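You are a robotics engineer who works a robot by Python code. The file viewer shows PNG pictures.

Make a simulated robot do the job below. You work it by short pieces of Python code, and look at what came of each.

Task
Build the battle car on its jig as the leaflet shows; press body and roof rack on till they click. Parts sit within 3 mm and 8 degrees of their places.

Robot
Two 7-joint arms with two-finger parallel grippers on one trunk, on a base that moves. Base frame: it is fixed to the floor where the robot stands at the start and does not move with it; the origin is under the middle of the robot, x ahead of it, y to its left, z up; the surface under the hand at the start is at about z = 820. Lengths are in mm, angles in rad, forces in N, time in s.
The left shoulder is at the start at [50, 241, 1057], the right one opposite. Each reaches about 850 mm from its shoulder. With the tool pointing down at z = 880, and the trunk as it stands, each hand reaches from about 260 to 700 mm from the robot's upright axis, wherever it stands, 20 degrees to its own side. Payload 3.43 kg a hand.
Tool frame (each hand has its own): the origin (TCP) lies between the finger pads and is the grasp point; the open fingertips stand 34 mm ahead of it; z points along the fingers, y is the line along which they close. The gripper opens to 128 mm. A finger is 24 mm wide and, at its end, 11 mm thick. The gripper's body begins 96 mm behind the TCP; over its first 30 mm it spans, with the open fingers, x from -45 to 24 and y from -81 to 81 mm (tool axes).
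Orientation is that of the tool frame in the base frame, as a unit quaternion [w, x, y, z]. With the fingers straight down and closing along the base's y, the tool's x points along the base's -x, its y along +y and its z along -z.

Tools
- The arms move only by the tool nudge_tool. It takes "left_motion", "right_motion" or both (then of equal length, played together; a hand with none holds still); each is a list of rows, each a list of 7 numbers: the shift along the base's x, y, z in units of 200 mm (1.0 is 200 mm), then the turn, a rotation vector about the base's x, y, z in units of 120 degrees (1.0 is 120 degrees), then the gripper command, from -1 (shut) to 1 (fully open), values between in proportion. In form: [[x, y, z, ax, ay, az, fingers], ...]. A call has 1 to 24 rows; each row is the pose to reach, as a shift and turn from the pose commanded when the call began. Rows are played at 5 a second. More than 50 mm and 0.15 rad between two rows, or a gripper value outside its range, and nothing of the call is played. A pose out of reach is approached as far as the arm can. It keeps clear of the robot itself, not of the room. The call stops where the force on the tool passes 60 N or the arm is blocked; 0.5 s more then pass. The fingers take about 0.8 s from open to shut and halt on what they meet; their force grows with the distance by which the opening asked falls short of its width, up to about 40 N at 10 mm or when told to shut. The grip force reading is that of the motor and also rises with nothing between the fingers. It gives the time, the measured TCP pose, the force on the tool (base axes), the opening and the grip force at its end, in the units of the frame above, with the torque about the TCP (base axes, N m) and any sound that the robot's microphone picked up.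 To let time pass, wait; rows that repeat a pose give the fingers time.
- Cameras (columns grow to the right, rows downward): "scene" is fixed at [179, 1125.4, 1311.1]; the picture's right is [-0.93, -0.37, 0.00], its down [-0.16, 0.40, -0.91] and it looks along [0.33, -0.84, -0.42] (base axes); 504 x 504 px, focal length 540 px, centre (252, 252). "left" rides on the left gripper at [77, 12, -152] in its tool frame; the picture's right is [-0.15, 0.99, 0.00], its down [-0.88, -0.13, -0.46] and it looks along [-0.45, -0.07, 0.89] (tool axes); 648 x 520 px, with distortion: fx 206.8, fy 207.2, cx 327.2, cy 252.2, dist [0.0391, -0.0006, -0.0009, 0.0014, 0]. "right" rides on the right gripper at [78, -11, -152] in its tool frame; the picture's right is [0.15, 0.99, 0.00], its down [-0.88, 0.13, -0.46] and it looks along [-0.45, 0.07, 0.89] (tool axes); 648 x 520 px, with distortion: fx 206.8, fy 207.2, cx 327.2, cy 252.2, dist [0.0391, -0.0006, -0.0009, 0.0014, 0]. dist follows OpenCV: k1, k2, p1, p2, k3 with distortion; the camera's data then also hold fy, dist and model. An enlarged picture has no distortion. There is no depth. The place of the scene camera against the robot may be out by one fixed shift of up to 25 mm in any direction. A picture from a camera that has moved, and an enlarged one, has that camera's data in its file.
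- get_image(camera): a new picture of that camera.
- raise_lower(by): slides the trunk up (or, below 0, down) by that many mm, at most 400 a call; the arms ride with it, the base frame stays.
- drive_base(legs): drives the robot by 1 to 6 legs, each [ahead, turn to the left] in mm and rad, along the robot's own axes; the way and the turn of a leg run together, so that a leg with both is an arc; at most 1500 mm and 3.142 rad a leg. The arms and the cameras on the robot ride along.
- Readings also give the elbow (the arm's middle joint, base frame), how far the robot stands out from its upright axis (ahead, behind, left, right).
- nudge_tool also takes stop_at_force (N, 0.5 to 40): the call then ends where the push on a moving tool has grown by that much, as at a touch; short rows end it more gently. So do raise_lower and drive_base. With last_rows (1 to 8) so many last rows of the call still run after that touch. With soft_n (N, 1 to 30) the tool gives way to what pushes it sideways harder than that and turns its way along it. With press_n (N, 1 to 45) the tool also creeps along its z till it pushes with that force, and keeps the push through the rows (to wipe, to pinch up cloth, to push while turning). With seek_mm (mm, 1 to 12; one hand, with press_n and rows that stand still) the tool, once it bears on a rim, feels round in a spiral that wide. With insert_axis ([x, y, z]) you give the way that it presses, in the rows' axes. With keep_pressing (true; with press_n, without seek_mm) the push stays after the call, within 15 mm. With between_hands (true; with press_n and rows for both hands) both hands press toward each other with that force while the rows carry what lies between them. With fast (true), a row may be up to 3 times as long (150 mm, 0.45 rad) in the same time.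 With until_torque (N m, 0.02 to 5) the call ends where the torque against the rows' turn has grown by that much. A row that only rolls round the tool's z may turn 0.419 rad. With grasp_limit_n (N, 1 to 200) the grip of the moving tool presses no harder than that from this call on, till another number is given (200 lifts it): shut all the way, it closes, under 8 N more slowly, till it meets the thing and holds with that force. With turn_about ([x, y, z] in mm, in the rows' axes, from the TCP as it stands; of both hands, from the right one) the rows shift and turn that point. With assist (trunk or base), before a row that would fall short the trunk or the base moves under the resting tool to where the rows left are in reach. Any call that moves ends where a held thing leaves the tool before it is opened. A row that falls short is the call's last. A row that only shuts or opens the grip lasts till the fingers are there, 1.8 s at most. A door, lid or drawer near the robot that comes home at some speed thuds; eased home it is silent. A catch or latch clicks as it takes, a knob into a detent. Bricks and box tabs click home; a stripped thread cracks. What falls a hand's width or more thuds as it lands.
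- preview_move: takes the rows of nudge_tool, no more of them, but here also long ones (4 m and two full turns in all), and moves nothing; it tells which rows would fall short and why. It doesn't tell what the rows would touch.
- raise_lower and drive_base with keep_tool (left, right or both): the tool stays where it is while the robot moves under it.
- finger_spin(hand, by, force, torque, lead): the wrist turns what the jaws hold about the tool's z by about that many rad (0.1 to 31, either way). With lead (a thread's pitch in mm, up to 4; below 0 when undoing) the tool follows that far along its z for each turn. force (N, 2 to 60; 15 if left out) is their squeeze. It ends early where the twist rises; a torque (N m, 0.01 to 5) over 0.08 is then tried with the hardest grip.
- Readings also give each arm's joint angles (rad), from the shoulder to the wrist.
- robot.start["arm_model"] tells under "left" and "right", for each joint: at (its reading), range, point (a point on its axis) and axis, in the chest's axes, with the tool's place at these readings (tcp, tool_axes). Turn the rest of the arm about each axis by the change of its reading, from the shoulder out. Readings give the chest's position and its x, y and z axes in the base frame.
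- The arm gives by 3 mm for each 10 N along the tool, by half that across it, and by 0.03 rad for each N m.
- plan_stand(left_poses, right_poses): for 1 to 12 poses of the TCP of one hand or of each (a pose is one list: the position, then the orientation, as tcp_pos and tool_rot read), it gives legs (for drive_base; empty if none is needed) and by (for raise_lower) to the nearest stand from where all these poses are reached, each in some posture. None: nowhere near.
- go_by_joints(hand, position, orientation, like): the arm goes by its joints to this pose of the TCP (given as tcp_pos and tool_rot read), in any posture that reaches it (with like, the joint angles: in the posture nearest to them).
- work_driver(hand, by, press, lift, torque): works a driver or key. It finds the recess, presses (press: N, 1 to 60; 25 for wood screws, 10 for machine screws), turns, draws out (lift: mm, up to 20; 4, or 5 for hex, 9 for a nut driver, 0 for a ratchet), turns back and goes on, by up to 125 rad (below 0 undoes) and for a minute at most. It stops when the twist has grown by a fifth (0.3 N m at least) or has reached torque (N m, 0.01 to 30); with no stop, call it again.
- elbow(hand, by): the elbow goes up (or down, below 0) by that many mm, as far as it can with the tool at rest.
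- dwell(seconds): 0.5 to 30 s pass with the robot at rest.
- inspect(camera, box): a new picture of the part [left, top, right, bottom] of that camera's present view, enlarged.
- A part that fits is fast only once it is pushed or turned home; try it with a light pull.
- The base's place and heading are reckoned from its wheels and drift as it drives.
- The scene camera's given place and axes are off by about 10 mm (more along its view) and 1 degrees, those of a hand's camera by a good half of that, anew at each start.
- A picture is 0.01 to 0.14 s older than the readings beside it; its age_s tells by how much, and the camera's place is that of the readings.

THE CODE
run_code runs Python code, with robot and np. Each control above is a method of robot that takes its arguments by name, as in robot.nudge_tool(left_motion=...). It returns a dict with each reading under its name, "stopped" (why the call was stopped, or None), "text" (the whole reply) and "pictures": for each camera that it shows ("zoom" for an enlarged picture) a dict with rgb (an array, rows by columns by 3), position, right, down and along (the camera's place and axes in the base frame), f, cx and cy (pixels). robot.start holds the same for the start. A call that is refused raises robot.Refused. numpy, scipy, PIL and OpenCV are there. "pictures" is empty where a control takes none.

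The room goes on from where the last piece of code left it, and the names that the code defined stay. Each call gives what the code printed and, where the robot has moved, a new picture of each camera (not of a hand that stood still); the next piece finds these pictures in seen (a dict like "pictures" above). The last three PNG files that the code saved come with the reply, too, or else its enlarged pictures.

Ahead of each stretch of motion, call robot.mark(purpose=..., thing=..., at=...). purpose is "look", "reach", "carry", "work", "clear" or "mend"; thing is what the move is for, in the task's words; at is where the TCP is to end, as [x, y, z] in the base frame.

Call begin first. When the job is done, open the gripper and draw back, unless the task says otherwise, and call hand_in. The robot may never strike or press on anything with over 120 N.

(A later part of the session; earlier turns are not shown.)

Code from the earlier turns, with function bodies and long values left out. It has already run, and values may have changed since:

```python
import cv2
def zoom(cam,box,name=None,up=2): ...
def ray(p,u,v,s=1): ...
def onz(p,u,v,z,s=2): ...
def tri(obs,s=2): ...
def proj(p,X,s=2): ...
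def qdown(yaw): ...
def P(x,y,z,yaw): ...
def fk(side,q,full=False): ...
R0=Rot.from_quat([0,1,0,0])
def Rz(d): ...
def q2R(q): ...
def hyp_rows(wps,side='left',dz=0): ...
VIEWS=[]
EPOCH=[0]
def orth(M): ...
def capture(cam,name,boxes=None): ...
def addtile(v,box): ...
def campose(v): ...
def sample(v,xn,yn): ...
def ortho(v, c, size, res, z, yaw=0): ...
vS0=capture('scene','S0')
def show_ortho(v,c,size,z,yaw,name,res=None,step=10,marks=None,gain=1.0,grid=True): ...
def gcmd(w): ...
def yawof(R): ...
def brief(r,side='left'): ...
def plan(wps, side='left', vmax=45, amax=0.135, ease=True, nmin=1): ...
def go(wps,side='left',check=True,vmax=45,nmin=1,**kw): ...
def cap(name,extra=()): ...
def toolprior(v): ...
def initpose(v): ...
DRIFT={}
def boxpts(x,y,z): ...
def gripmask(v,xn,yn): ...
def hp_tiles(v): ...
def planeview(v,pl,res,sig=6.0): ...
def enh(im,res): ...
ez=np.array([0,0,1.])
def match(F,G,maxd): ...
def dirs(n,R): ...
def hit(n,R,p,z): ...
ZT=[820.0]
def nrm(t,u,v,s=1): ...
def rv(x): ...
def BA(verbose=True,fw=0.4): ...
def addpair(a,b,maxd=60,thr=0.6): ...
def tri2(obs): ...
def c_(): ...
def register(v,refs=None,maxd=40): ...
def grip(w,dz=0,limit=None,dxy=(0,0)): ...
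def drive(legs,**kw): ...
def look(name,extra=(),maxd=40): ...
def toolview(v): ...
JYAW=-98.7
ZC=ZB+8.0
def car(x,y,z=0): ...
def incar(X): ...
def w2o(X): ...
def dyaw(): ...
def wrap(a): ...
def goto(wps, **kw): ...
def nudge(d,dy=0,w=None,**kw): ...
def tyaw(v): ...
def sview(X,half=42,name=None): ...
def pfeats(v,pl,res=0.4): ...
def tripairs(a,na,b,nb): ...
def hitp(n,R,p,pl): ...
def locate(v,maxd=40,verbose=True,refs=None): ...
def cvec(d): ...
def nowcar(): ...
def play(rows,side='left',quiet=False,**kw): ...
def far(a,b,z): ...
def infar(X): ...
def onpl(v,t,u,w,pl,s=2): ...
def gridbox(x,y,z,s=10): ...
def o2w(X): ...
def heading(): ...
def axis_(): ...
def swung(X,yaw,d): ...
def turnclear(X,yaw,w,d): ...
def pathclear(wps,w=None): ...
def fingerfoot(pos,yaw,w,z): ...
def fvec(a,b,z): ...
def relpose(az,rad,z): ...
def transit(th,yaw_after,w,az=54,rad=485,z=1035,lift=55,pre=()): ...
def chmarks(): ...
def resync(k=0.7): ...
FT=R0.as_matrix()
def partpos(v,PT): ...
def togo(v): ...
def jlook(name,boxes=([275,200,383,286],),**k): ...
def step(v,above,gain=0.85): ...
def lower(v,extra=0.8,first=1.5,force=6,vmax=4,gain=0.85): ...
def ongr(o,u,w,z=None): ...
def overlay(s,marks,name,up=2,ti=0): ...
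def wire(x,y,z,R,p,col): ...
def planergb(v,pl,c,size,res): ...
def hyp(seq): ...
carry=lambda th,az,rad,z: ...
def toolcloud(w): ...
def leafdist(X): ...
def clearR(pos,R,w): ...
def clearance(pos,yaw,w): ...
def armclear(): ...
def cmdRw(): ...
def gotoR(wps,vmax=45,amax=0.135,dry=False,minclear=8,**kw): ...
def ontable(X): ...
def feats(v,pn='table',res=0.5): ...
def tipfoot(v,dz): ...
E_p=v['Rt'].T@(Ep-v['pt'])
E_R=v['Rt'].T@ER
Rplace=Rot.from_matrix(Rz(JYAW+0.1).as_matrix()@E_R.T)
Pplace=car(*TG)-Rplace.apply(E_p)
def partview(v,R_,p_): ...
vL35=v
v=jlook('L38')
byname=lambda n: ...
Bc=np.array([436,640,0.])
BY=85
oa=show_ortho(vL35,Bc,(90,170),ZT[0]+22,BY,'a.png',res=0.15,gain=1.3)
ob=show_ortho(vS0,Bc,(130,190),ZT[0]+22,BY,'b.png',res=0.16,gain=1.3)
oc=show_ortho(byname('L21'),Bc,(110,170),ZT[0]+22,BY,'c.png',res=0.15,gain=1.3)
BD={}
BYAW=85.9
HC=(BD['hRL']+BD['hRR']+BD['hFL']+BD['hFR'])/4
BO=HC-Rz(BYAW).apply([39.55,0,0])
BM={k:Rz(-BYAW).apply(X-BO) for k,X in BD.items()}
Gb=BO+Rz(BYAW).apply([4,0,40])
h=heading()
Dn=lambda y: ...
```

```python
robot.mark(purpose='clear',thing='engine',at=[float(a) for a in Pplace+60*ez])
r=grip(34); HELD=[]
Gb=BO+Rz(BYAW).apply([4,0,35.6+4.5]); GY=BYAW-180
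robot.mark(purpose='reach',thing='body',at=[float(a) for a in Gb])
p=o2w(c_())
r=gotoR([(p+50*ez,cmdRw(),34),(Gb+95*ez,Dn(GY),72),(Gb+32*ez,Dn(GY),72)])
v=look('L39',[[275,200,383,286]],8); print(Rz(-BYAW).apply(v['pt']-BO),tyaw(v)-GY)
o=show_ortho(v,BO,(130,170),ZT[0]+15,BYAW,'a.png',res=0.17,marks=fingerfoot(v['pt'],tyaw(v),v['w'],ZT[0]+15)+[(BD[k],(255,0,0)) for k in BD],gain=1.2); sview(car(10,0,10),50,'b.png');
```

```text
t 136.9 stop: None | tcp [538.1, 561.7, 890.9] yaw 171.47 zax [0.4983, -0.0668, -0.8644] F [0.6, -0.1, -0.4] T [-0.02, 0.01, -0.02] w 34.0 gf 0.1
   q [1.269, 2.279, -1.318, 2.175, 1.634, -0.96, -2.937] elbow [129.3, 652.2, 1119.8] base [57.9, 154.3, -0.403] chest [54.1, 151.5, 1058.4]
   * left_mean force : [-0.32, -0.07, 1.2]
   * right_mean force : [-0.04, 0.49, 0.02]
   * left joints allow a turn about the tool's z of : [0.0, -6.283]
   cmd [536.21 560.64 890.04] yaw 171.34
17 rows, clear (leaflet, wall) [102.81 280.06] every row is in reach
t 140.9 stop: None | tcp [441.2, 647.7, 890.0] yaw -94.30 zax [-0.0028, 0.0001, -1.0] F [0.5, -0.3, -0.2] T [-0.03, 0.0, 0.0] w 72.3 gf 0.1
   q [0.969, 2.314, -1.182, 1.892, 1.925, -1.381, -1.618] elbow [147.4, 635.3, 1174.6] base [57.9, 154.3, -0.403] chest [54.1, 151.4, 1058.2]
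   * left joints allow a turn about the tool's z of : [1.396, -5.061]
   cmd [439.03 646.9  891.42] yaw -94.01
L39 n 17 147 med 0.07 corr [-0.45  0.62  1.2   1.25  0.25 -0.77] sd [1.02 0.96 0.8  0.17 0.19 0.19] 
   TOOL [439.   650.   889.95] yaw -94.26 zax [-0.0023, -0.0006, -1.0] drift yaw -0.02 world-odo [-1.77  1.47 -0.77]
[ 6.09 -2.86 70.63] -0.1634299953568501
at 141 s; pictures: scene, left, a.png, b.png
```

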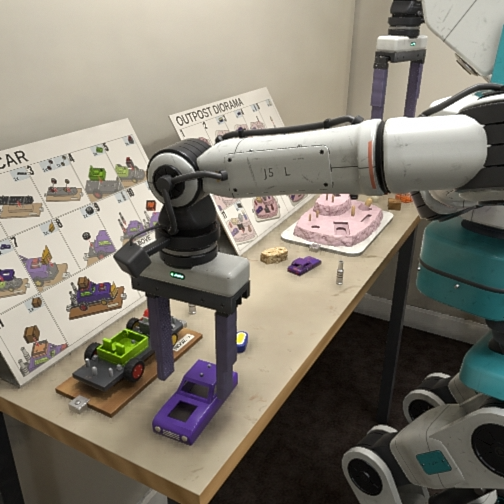

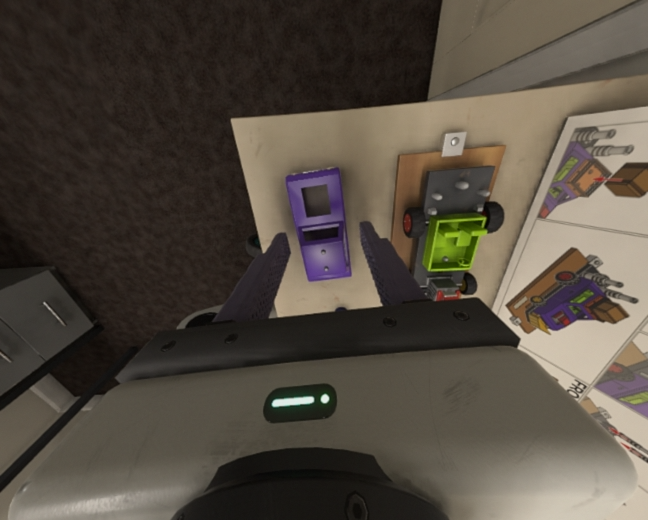

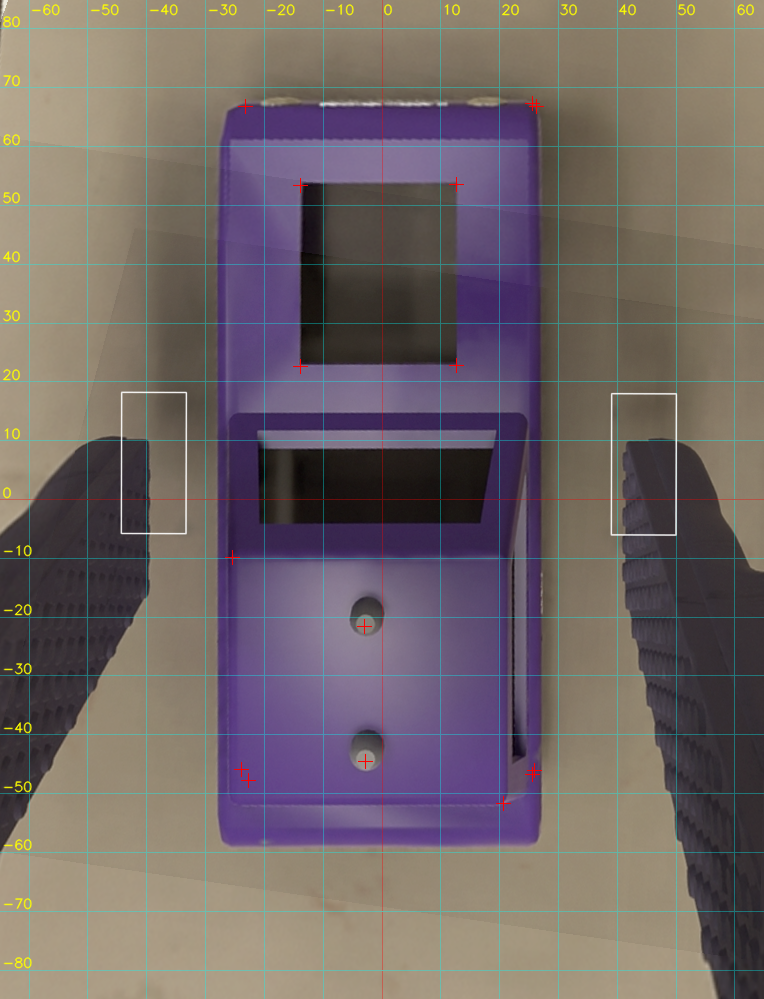

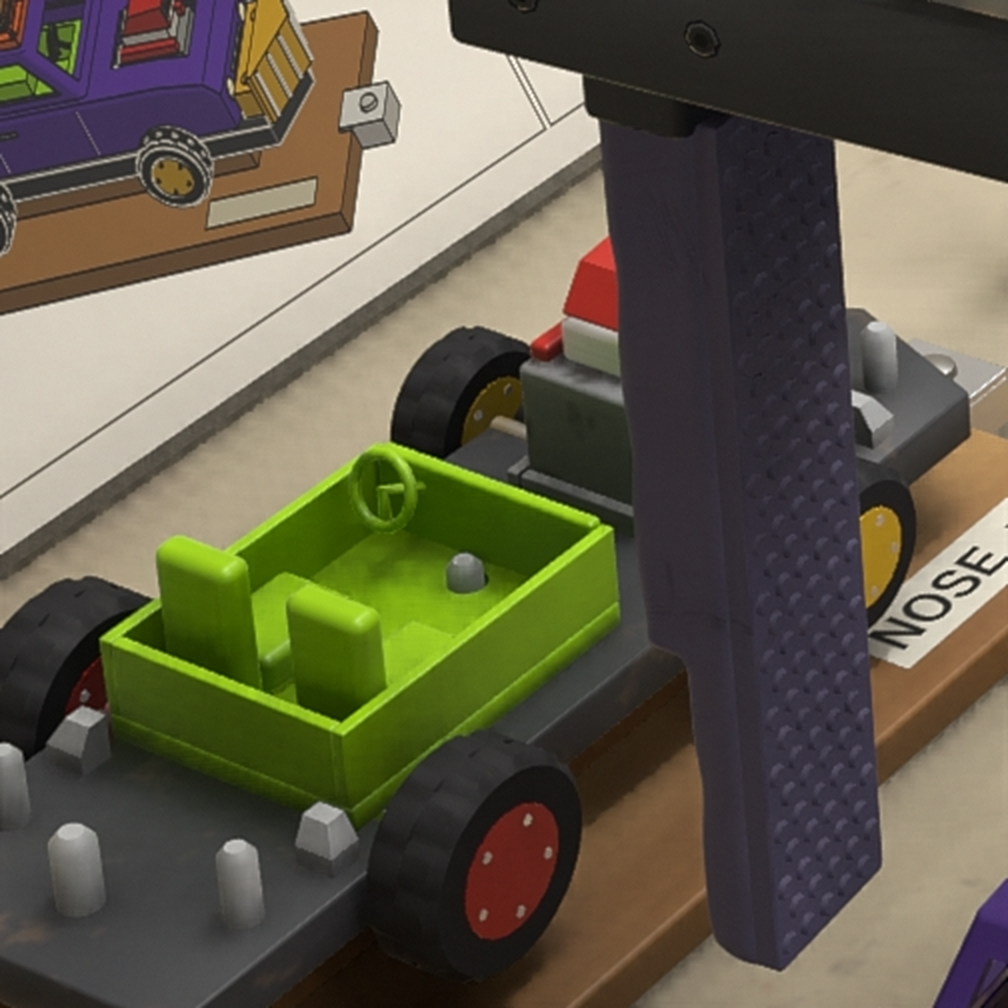

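```python
bv=lambda d:DRIFT[EPOCH[0]][0].T@Rz(BYAW).apply(np.array(d,float))
r=go([(c_()+bv([-1.8,2.2,-31]),0.1,68)],vmax=15,check=False)
r=grip(0,0,32)
v=look('L40',[[275,200,383,286],[262,150,370,236]],8); print(Rz(-BYAW).apply(v['pt']-BO),tyaw(v)-GY)
o=show_ortho(v,BO,(90,150),ZT[0]+22,BYAW,'a.png',res=0.125,marks=[(BD[k],(255,0,0)) for k in BD],gain=1.2)
```

```text
t 141.9 stop: None | tcp [438.9, 646.9, 860.3] yaw -94.30 zax [-0.0015, -0.0014, -1.0] F [-0.7, 0.2, -0.2] T [-0.04, 0.0, 0.02] w 69.1 gf 0.0
   q [0.977, 2.302, -1.265, 1.922, 1.887, -1.302, -1.602] elbow [147.7, 639.3, 1171.3] base [57.9, 154.3, -0.403] chest [54.2, 151.5, 1058.2]
   * left joints allow a turn about the tool's z of : [1.396, -5.061]
   cmd [436.7  645.26 860.42] yaw -93.91
t 143.1 stop: None | tcp [438.9, 646.9, 860.3] yaw -94.30 zax [-0.0014, 0.0015, -1.0] F [1.1, -0.3, -0.1] T [-0.06, 0.0, -0.01] w 53.2 gf 29.2
   q [0.977, 2.302, -1.265, 1.922, 1.887, -1.3, -1.602] elbow [147.7, 639.3, 1171.3] base [57.9, 154.3, -0.403] chest [54.1, 151.5, 1058.2]
   * left_mean force : [-0.02, 0.12, 0.08]
   * right_mean force : [-0.17, 0.12, 0.08]
   * left joints allow a turn about the tool's z of : [1.396, -5.061]
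   cmd [436.7  645.26 860.42] yaw -93.91
L40 n 0 49 med 0.09 corr [-0.4  -0.98  0.05  0.37 -1.21  0.5 ] sd [1.2  1.13 2.16 0.37 0.51 0.32] 
   TOOL [436.62 647.71 861.22] yaw -94.23 zax [0.0003, 0.0004, -1.0] drift yaw -0.01 world-odo [-1.4   0.26  0.5 ]
[ 3.64 -0.65 41.9 ] -0.12642735520518045
at 143 s; pictures: scene, left, a.png
```

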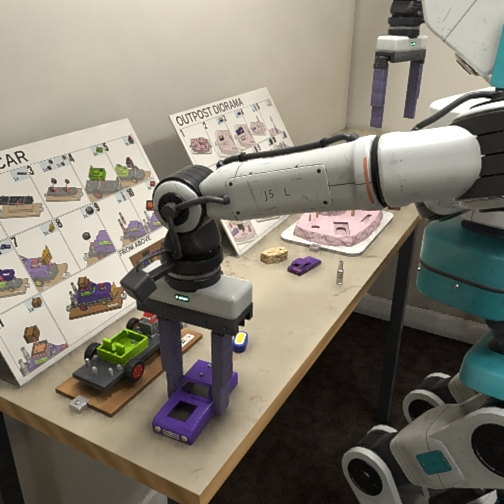

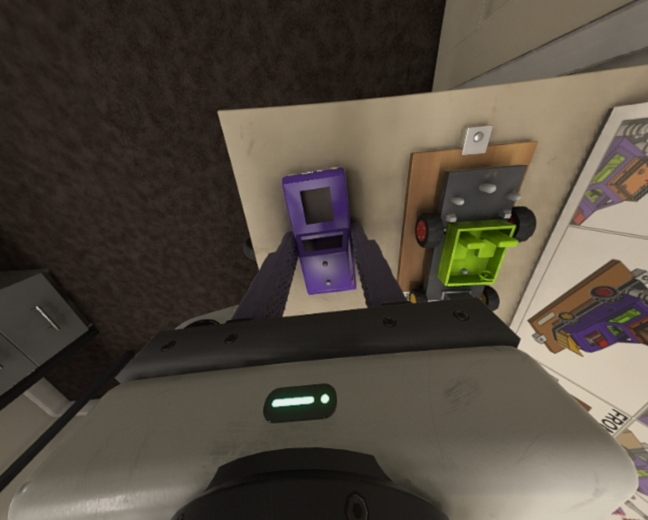

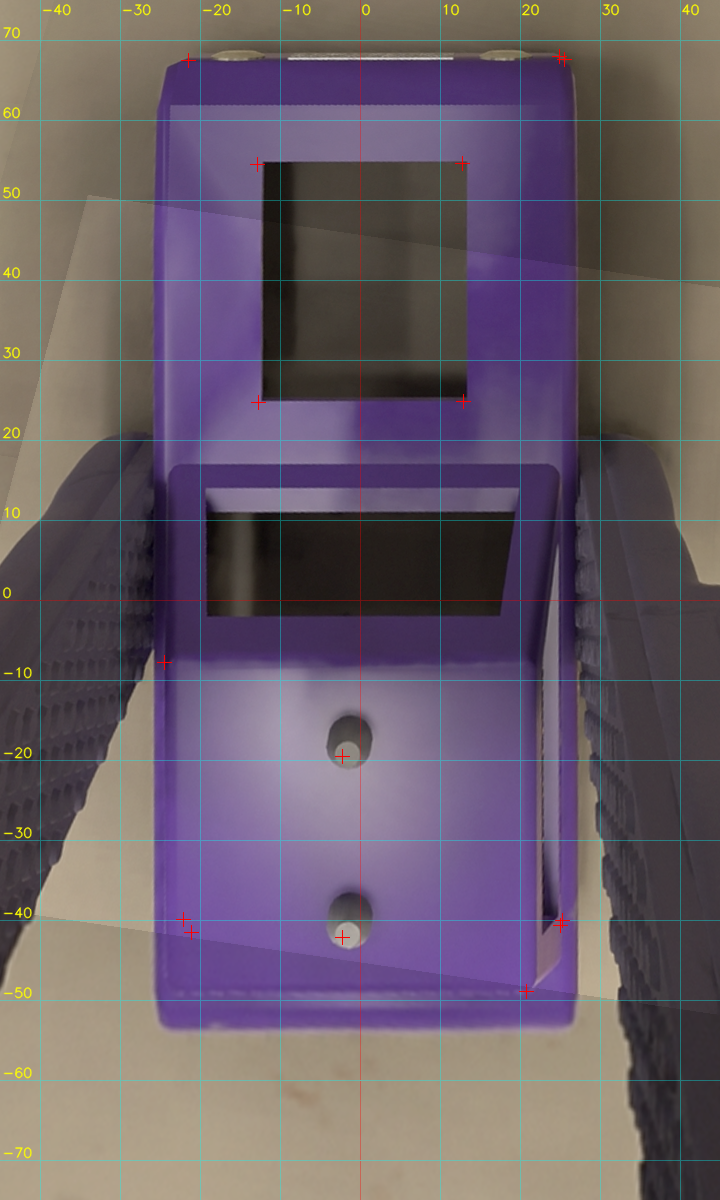

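```python
B_p=v['Rt'].T@(BO+Rz(BYAW).apply([0.3,-0.55,0])-v['pt']); B_R=v['Rt'].T@Rz(BYAW).as_matrix(); PT=FT.T@B_p
TY=tyaw(v)+(JYAW+0.15+360-BYAW); TG=np.array([0.25,0.25,0]); print(PT,TY)
HELD=[boxpts((-66,68),(-30,30),(-5,44))]
Pp=car(*TG)-Dn(TY).apply(B_p)
robot.mark(purpose='carry',thing='body',at=[float(a) for a in Pp])
p=o2w(c_()); y0=yawof(cmdRw())
r=gotoR([(p+25*ez,Dn(y0+2),0),(p+(Pp-p)*[0.12,0.12,0]+92*ez,Dn(y0+45),0),(Pp+58*ez,Dn(TY-12),0),(Pp+41*ez,Dn(TY),0)],amax=0.143)
v=jlook('L41',([275,200,383,286],[262,150,370,236]))
o=show_ortho(partview(v,B_R,B_p),(0,0),(90,150),22,0,'a.png',res=0.15,marks=[(BM[k],(255,0,0)) for k in BM if k[0]!='g'],gain=1.2); sview(car(0,0,25),60,'b.png');
```

```text
[  3.35  -0.1  -41.9 ] 81.32357264479481
23 rows, clear (leaflet, wall) [ 83.63 220.89] every row is in reach
t 148.2 stop: None | tcp [559.1, 597.0, 932.0] yaw 80.92 zax [0.003, 0.0026, -1.0] F [-0.5, 0.4, -0.7] T [-0.02, 0.05, 0.01] w 53.2 gf 29.4
   q [0.197, 2.285, -0.649, 1.614, 2.297, -1.243, 1.424] elbow [268.8, 583.6, 1249.9] base [57.9, 154.3, -0.403] chest [54.4, 152.0, 1057.6]
   * left joints allow a turn about the tool's z of : [4.538, -1.92]
   cmd [558.14 595.11 931.9 ] yaw 81.34
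L41 n 166 566 med 0.09 corr [ 0.36  0.1   2.27 -1.84  0.83  0.01] sd [0.65 0.67 0.27 0.12 0.07 0.08] 
   TOOL [555.93 598.11 932.33] yaw 81.06 zax [0.0028, 0.0013, -1.0] drift yaw 0.12 world-odo [-3.25  1.06  0.01]
PART [-2.44 -0.83 41.43] to go [  2.69   1.08 -41.43] dyaw 0.27
at 148 s; pictures: scene, left, a.png, b.png
```

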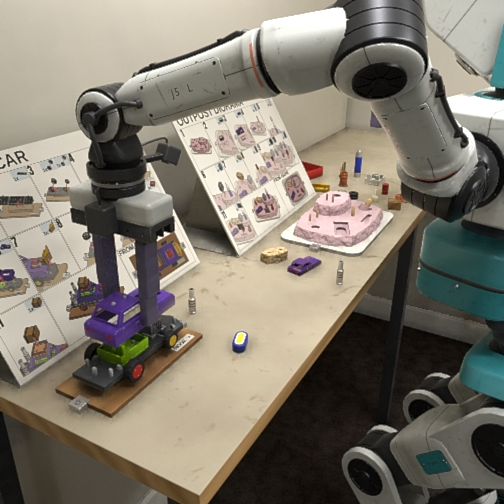

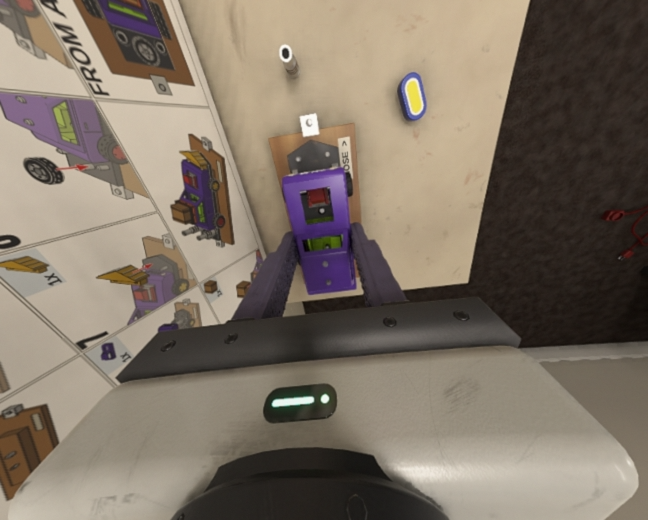

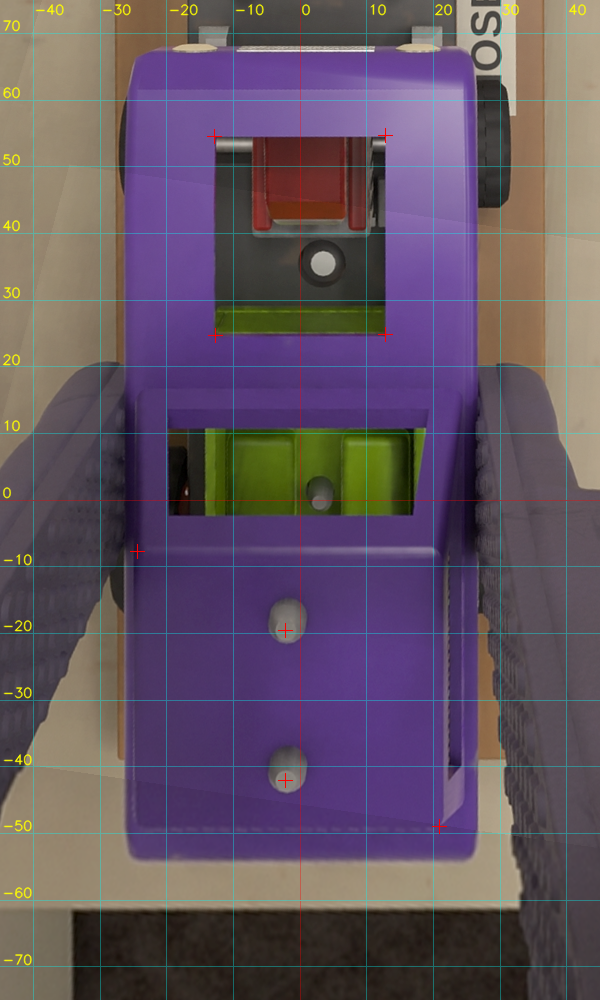

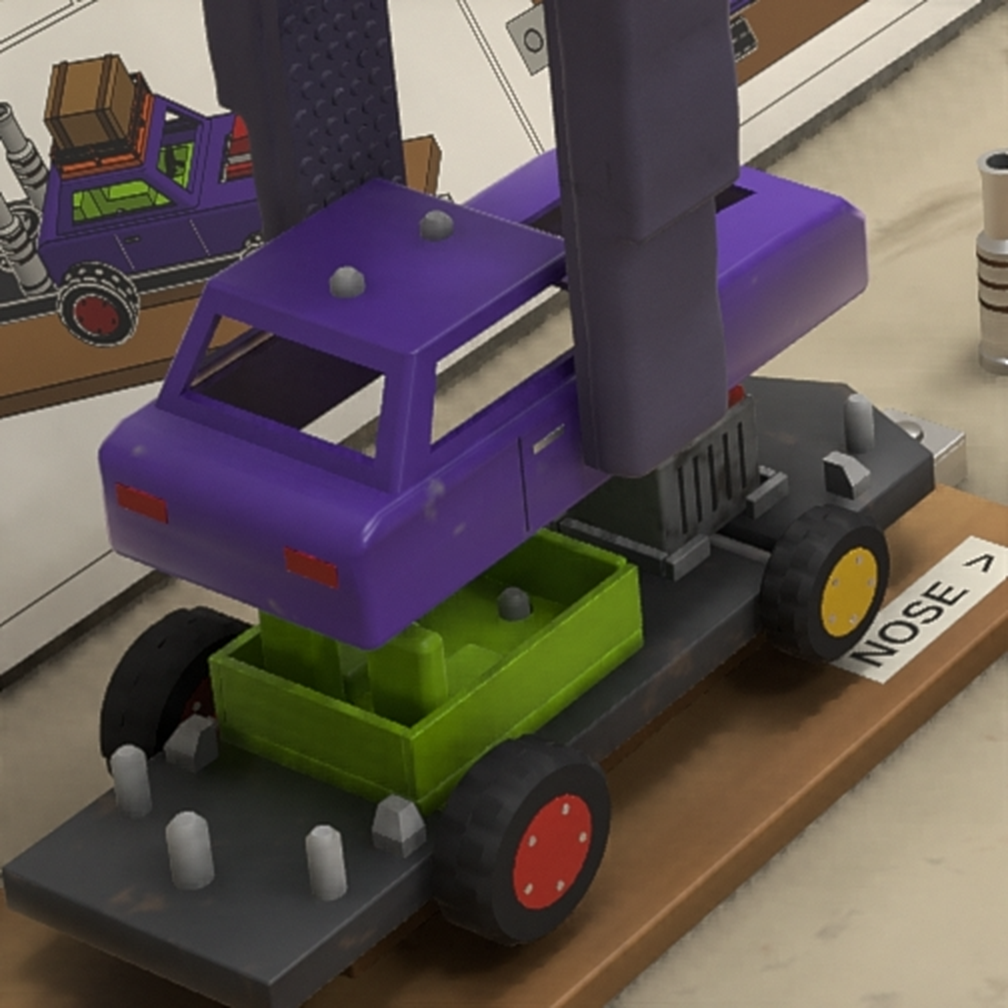

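```python
d=togo(v); p=c_()
r=go([(p+cvec([d[0]*0.8,d[1]*0.8,-6]),0.27,0),(p+cvec([d[0]*0.8,d[1]*0.8,d[2]+17.5]),0.27,0)],vmax=8,check=False)
v=jlook('L42',([275,200,383,286],[262,110,370,196]))
o=show_ortho(v,car(30,0),(100,150),ZC+10,JYAW,'a.png',res=0.15,marks=chmarks(),gain=1.3); sview(car(0,0,15),55,'b.png');
```

```text
PART [-2.44 -0.83 41.43] to go [  2.69   1.08 -41.43] dyaw 0.27
t 149.5 stop: None | tcp [561.4, 593.4, 907.0] yaw 81.56 zax [0.0028, -0.0002, -1.0] F [0.5, 0.4, -0.8] T [-0.02, -0.02, -0.04] w 53.2 gf 30.0
   q [0.178, 2.253, -0.661, 1.641, 2.269, -1.187, 1.461] elbow [276.6, 585.5, 1243.6] base [57.9, 154.3, -0.403] chest [54.5, 151.9, 1057.6]
   * left joints allow a turn about the tool's z of : [4.538, -1.92]
   cmd [558.66 592.85 907.97] yaw 81.61
L42 n 155 493 med 0.10 corr [ 0.88  0.88 -1.94 -0.37 -0.3   0.71] sd [0.73 0.67 0.28 0.11 0.06 0.08] 
   TOOL [557.38 594.71 908.51] yaw 81.54 zax [0.0014, 0.0002, -1.0] drift yaw 0.00 world-odo [-3.62  0.76  0.71]
PART [ 0.76  1.04 17.61] to go [ -0.51  -0.79 -17.61] dyaw -0.22
at 150 s; pictures: scene, left, a.png, b.png
```

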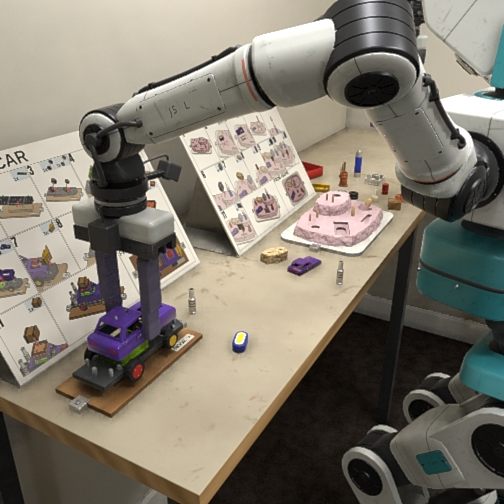

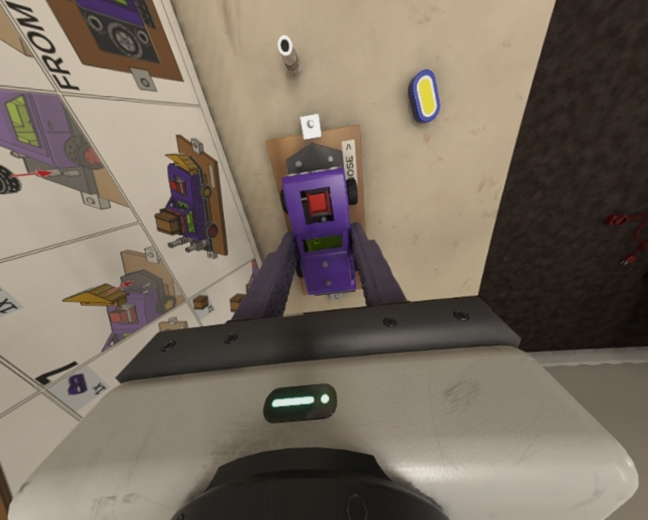

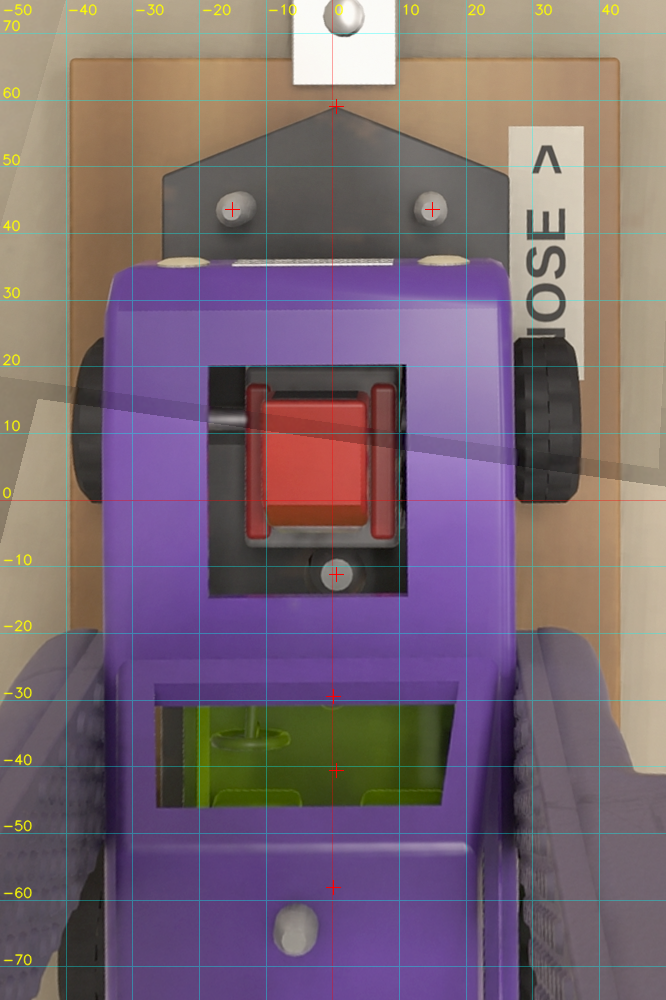

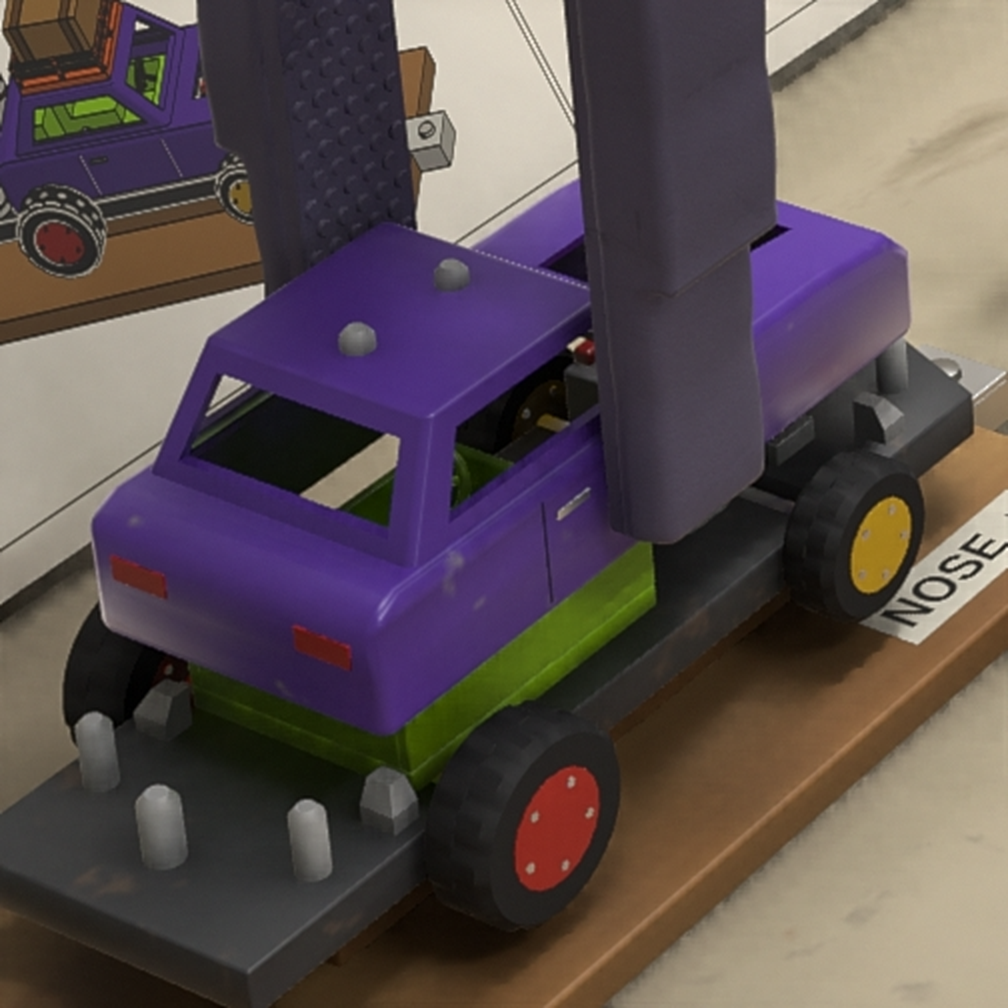

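```python
r=lower(v,extra=0.3,first=2,force=6,vmax=3,gain=0.7); v=jlook('L43',([275,200,383,286],[262,110,370,196]))
o=show_ortho(partview(v,B_R,B_p),(10,0),(90,170),22,0,'a.png',res=0.17,marks=[(BM[k],(255,0,0)) for k in BM if k[0]!='g'],gain=1.2); sview(car(0,0,15),55,'b.png');
```

```text
PART [ 0.76  1.04 17.61] to go [ -0.51  -0.79 -17.61] dyaw -0.22
t 151.3 stop: None | tcp [559.5, 593.9, 891.6] yaw 81.56 zax [0.0028, -0.0002, -1.0] F [-0.3, 0.9, 1.9] T [-0.04, 0.06, 0.0] w 53.2 gf 29.5
   q [0.176, 2.234, -0.684, 1.66, 2.248, -1.148, 1.473] elbow [279.6, 592.7, 1237.8] base [57.9, 154.3, -0.403] chest [54.2, 151.9, 1057.7]
   * left joints allow a turn about the tool's z of : [4.538, -1.92]
   cmd [558.17 593.29 890.06] yaw 81.61
L43 n 126 398 med 0.09 corr [0.48 0.73 0.65 0.34 0.47 0.57] sd [0.76 0.69 0.29 0.1  0.05 0.08] 
   TOOL [555.94 594.89 892.66] yaw 81.57 zax [0.0024, 0.0006, -1.0] drift yaw 0.04 world-odo [-3.27  1.23  0.57]
PART [ 0.77 -0.38  1.76] to go [-0.52  0.63 -1.76] dyaw -0.25
at 151 s; pictures: scene, left, a.png, b.png
```

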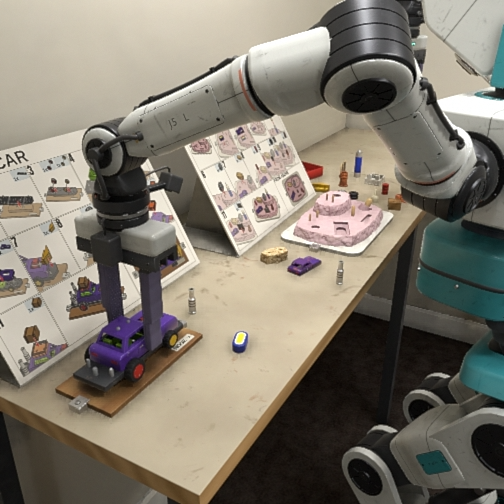

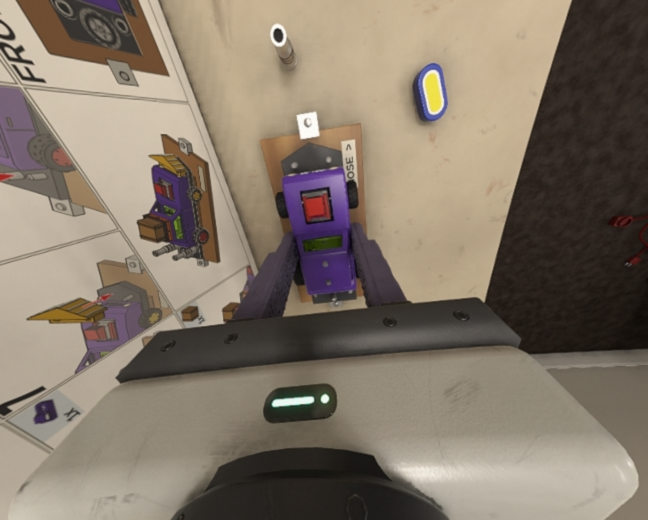

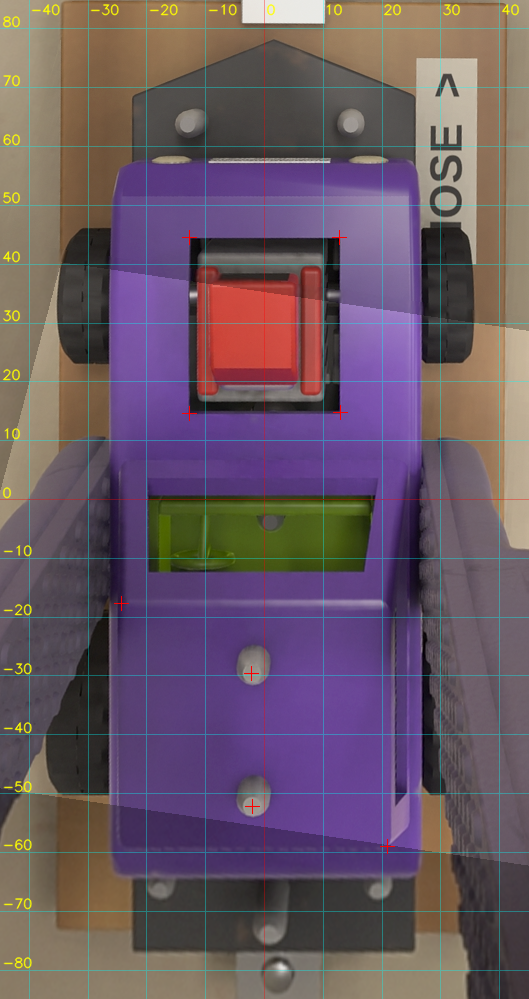

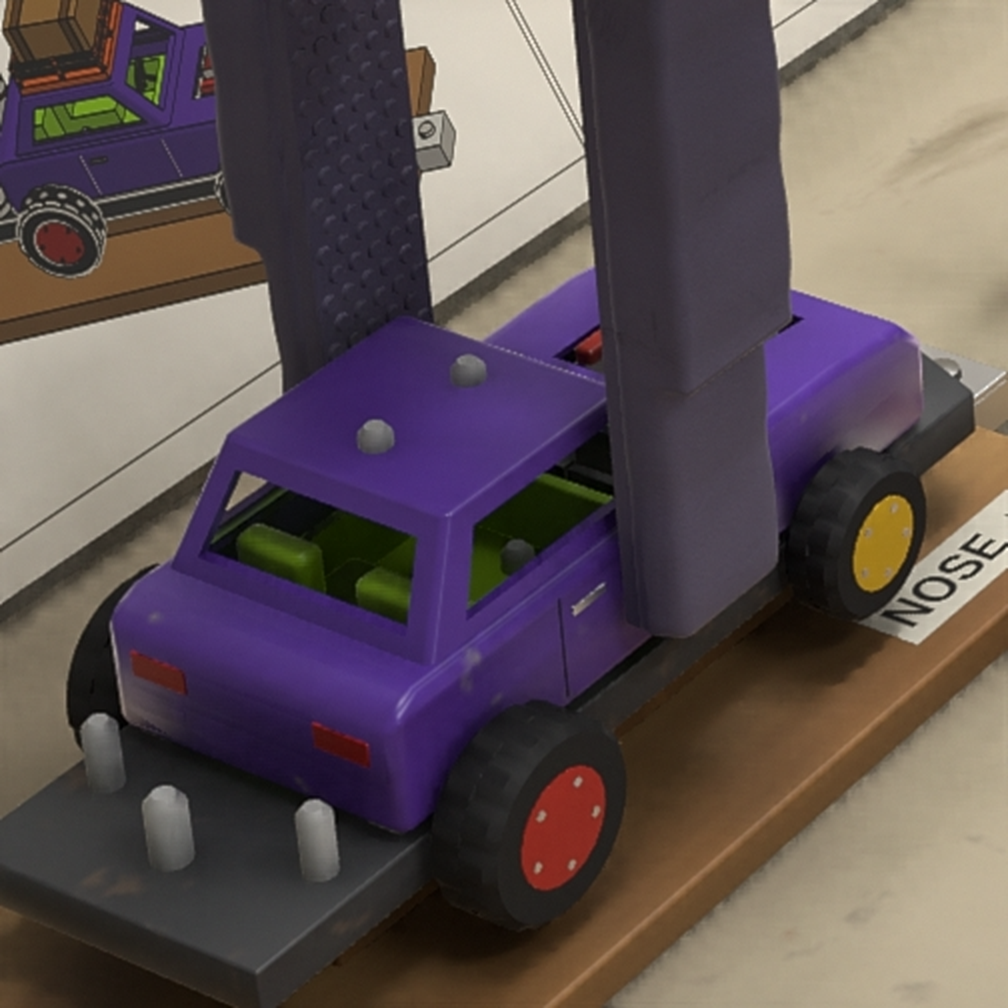

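```python
robot.mark(purpose='work',thing='body',at=[float(a) for a in Pp])
sh=list(cvec([-0.3,0.4,0])/200)
r=play([sh+[0,0,0,-1]]*5,press_n=20); print(r['text'][:1500])
v=jlook('L44',([275,200,383,286],[262,110,370,196]))
o=show_ortho(partview(v,B_R,B_p),(10,0),(90,170),22,0,'a.png',res=0.17,marks=[(BM[k],(255,0,0)) for k in BM if k[0]!='g'],gain=1.2); sview(car(0,0,15),55,'b.png');
```

```text
t 152.5 stop: None | tcp [560.1, 593.9, 890.0] yaw 81.56 zax [0.0028, -0.0002, -1.0] F [-2.8, 1.0, 20.9] T [-0.14, 0.33, -0.01] w 53.2 gf 28.9
   q [0.171, 2.224, -0.681, 1.651, 2.243, -1.152, 1.471] elbow [281.7, 590.9, 1234.7] base [57.9, 154.3, -0.403] chest [53.7, 150.6, 1057.3]
   * left_mean force : [-1.69, 1.06, 17.1]
   * right_mean force : [0.07, -0.06, -0.05]
   * left joints allow a turn about the tool's z of : [4.538, -1.92]
   * heard : snap
   cmd [558.61 593.52 890.06] yaw 81.61
clock: 152.5
left_tcp_pos: [560.1, 593.9, 890.0]
left_tool_rot: [0.001, -0.653, 0.757, -0.001]
left_ft_force: [-2.8, 1.0, 20.9]
left_mean force: [-1.69, 1.06, 17.1]
left_ft_torque: [-0.14, 0.33, -0.01]
left_gripper_width: 53.2
left_gripper_force: 28.9
left_joint angles: [0.171, 2.224, -0.681, 1.651, 2.243, -1.152, 1.471]
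left_elbow: [281.7, 590.9, 1234.7]
right_tcp_pos: [318.4, -107.6, 1074.9]
right_tool_rot: [0.001, 0.202, 0.979, 0.001]
right_ft_force: [-0.1, 0.2, 0.2]
right_mean force: [0.07, -0.06, -0.05]
right_ft_torque: [0.01, -0.01, 0.0]
right_gripper_width: 127.7
right_gripper_force: 0.0
right_joint angles: [1.99, 0.581, -1.213, 1.826, -1.035, 2.009, -1.709]
right_elbow: [168.9, -327.5, 1174.1]
left joints allow a turn about the tool's z of: [4.538, -1.92]
trunk travel left (down, up): [-229.0, 172.0]
robot x, y, heading: [57.9, 154.3, -0.403]
stands out: [391.0, 280.0, 653.0, 464.0]
chest position: [53.7, 150.6, 1057.3]
chest axes: [[0.9189, -0.3944, 0.0011], [0.3944, 0.9189, 0.0019], [-0.0018, -0.0013, 1.0]]
heard: snap
L44 n 114 406 med 0.09 corr [ 0.09  0.26  0.08 -0.05  0.16  0.59] sd [0.8  0.7  0.3  0.1  0.05 0.08] 
   TOOL [556.31 595.11 891.46] yaw 81.58 zax [0.0012, 0.0003, -1.0] drift yaw 0.05 world-odo [-3.32  1.39  0.59]
PART [ 0.52 -0.09  0.56] to go [-0.27  0.34 -0.56] dyaw -0.26
at 153 s; pictures: scene, a.png, b.png
```

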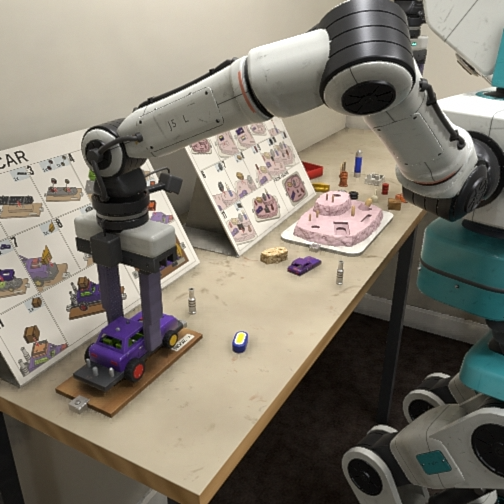

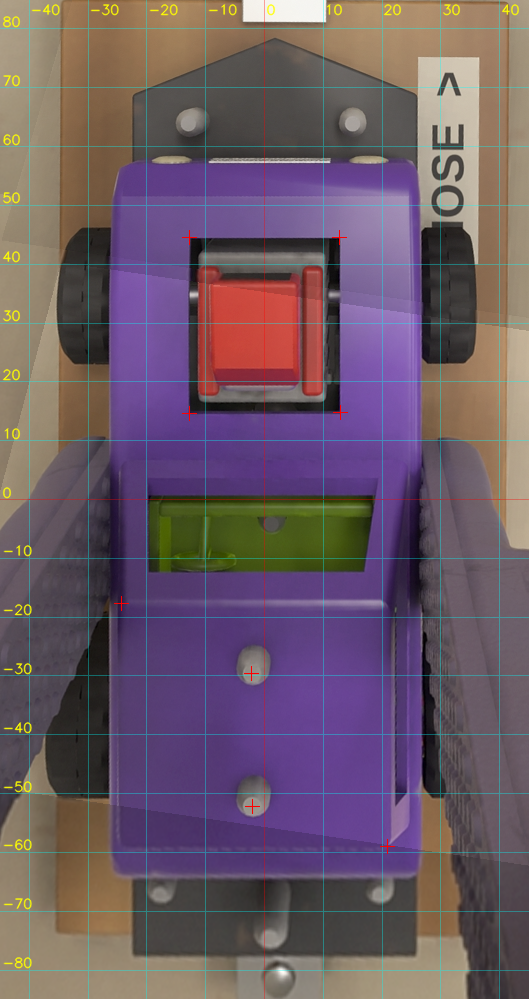

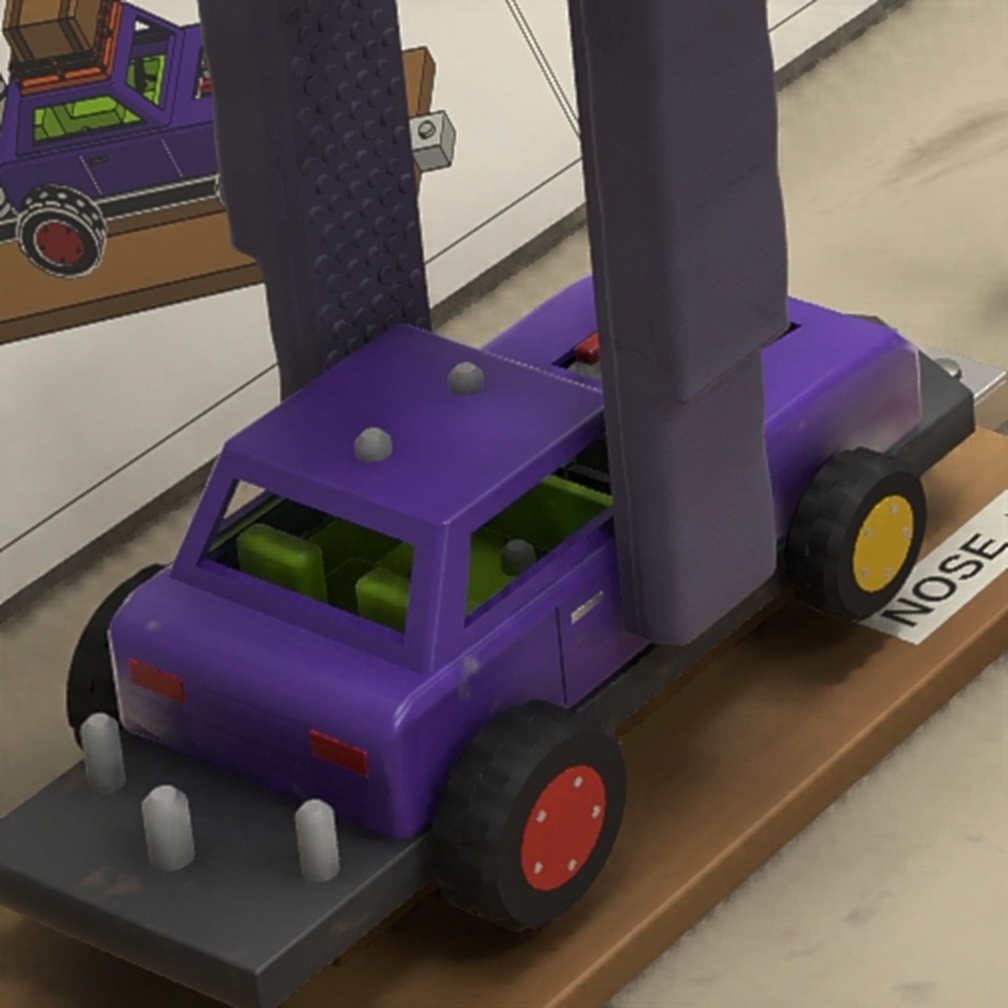

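```python
def tipshift(sa,sb,X,half=14):
    t=sa['tiles'][0]; C=(X-sa['p'])@sa['R']; u,w=(C[:2]/C[2]*t['f']+[t['cx'],t['cy']]).astype(int)
    A=cv2.cvtColor(t['rgb'],cv2.COLOR_RGB2GRAY)[w-half:w+half,u-half:u+half]; B=cv2.cvtColor(sb['tiles'][0]['rgb'],cv2.COLOR_RGB2GRAY)[w-half-20:w+half+20,u-half-20:u+half+20]
    m=cv2.matchTemplate(cv2.resize(B,None,fx=4,fy=4),cv2.resize(A,None,fx=4,fy=4),cv2.TM_CCOEFF_NORMED); _,sc,_,loc=cv2.minMaxLoc(m)
    C2=(X+ez-sa['p'])@sa['R']; k=((C2[:2]/C2[2]-C[:2]/C[2])*t['f'])[1]
    return round((loc[1]/4-20)/k,2),round(sc,2)
s0=sview(car(0,0,15),55)
r=play([[0,0,2.0/200,0,0,0,-1]]*3)
s1=sview(car(0,0,15),55,'b.png')
for nm,X in dict(sparepin=car(-74,0.2,9),stackpin=car(-66,-20,9),hub=car(-38.7,-40,-2.5),stud=car(-27,0,42)).items(): print(nm,tipshift(s0,s1,X))
```

```text
t 153.2 stop: None | tcp [560.1, 593.9, 890.0] yaw 81.56 zax [0.0028, -0.0002, -1.0] F [-1.0, 0.5, 14.7] T [-0.13, 0.27, -0.05] w 53.2 gf 29.1
   q [0.173, 2.225, -0.682, 1.653, 2.244, -1.152, 1.471] elbow [280.5, 591.8, 1240.2] base [57.9, 154.3, -0.403] chest [54.1, 150.8, 1057.2]
   * left_mean force : [-1.68, 0.4, 15.9]
   * right_mean force : [0.04, 0.04, -0.07]
   * left joints allow a turn about the tool's z of : [4.538, -1.92]
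   cmd [558.61 593.52 892.06] yaw 81.61
sparepin (np.float64(-0.0), 1.0)
stackpin (np.float64(-0.0), 1.0)
hub (np.float64(-0.0), 0.99)
stud (np.float64(-0.0), 1.0)
at 153 s; pictures: scene, b.png
```

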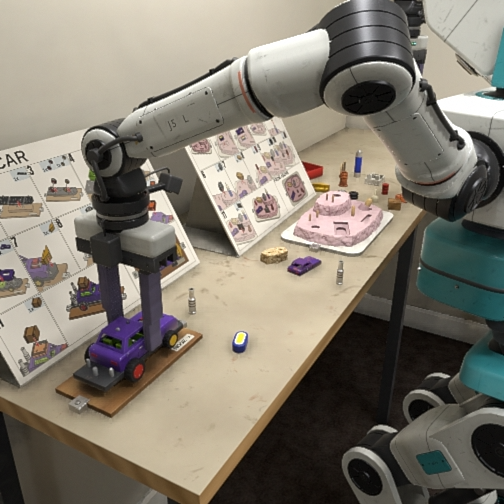

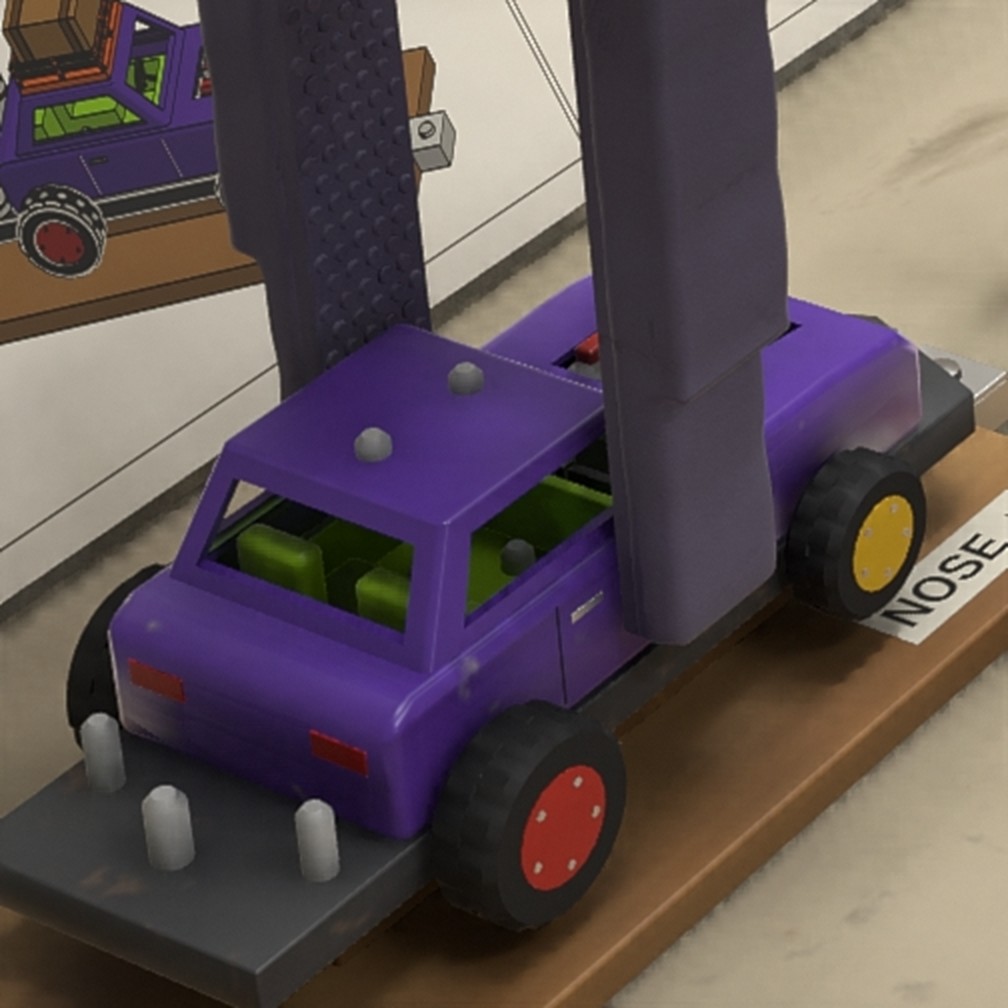

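```python
r=play([[0,0,3.5/200,0,0,0,-1],[0,0,6.8/200,0,0,0,-1],[0,0,6.8/200,0,0,0,-1]])
s1=sview(car(0,0,15),55,'b.png')
for nm,X in dict(sparepin=car(-74,0.2,9),stackpin=car(-66,-20,9),hub=car(-38.7,-40,-2.5),stud=car(-27,0,42),fronthub=car(39.7,-38,-2.5)).items(): print(nm,tipshift(s0,s1,X))
```

```text
t 153.9 stop: None | tcp [560.1, 593.9, 890.0] yaw 81.56 zax [0.0028, -0.0002, -1.0] F [0.6, 0.7, 1.2] T [-0.08, 0.01, 0.01] w 53.2 gf 29.1
   q [0.176, 2.229, -0.684, 1.656, 2.244, -1.152, 1.473] elbow [281.7, 591.5, 1236.1] base [57.9, 154.3, -0.403] chest [53.6, 153.1, 1057.4]
   * left joints allow a turn about the tool's z of : [4.538, -1.92]
   cmd [558.61 593.52 898.86] yaw 81.61
sparepin (np.float64(-0.0), 1.0)
stackpin (np.float64(-0.0), 1.0)
hub (np.float64(-0.0), 0.99)
stud (np.float64(-0.0), 1.0)
fronthub (np.float64(-0.0), 1.0)
at 154 s; pictures: scene, b.png
```

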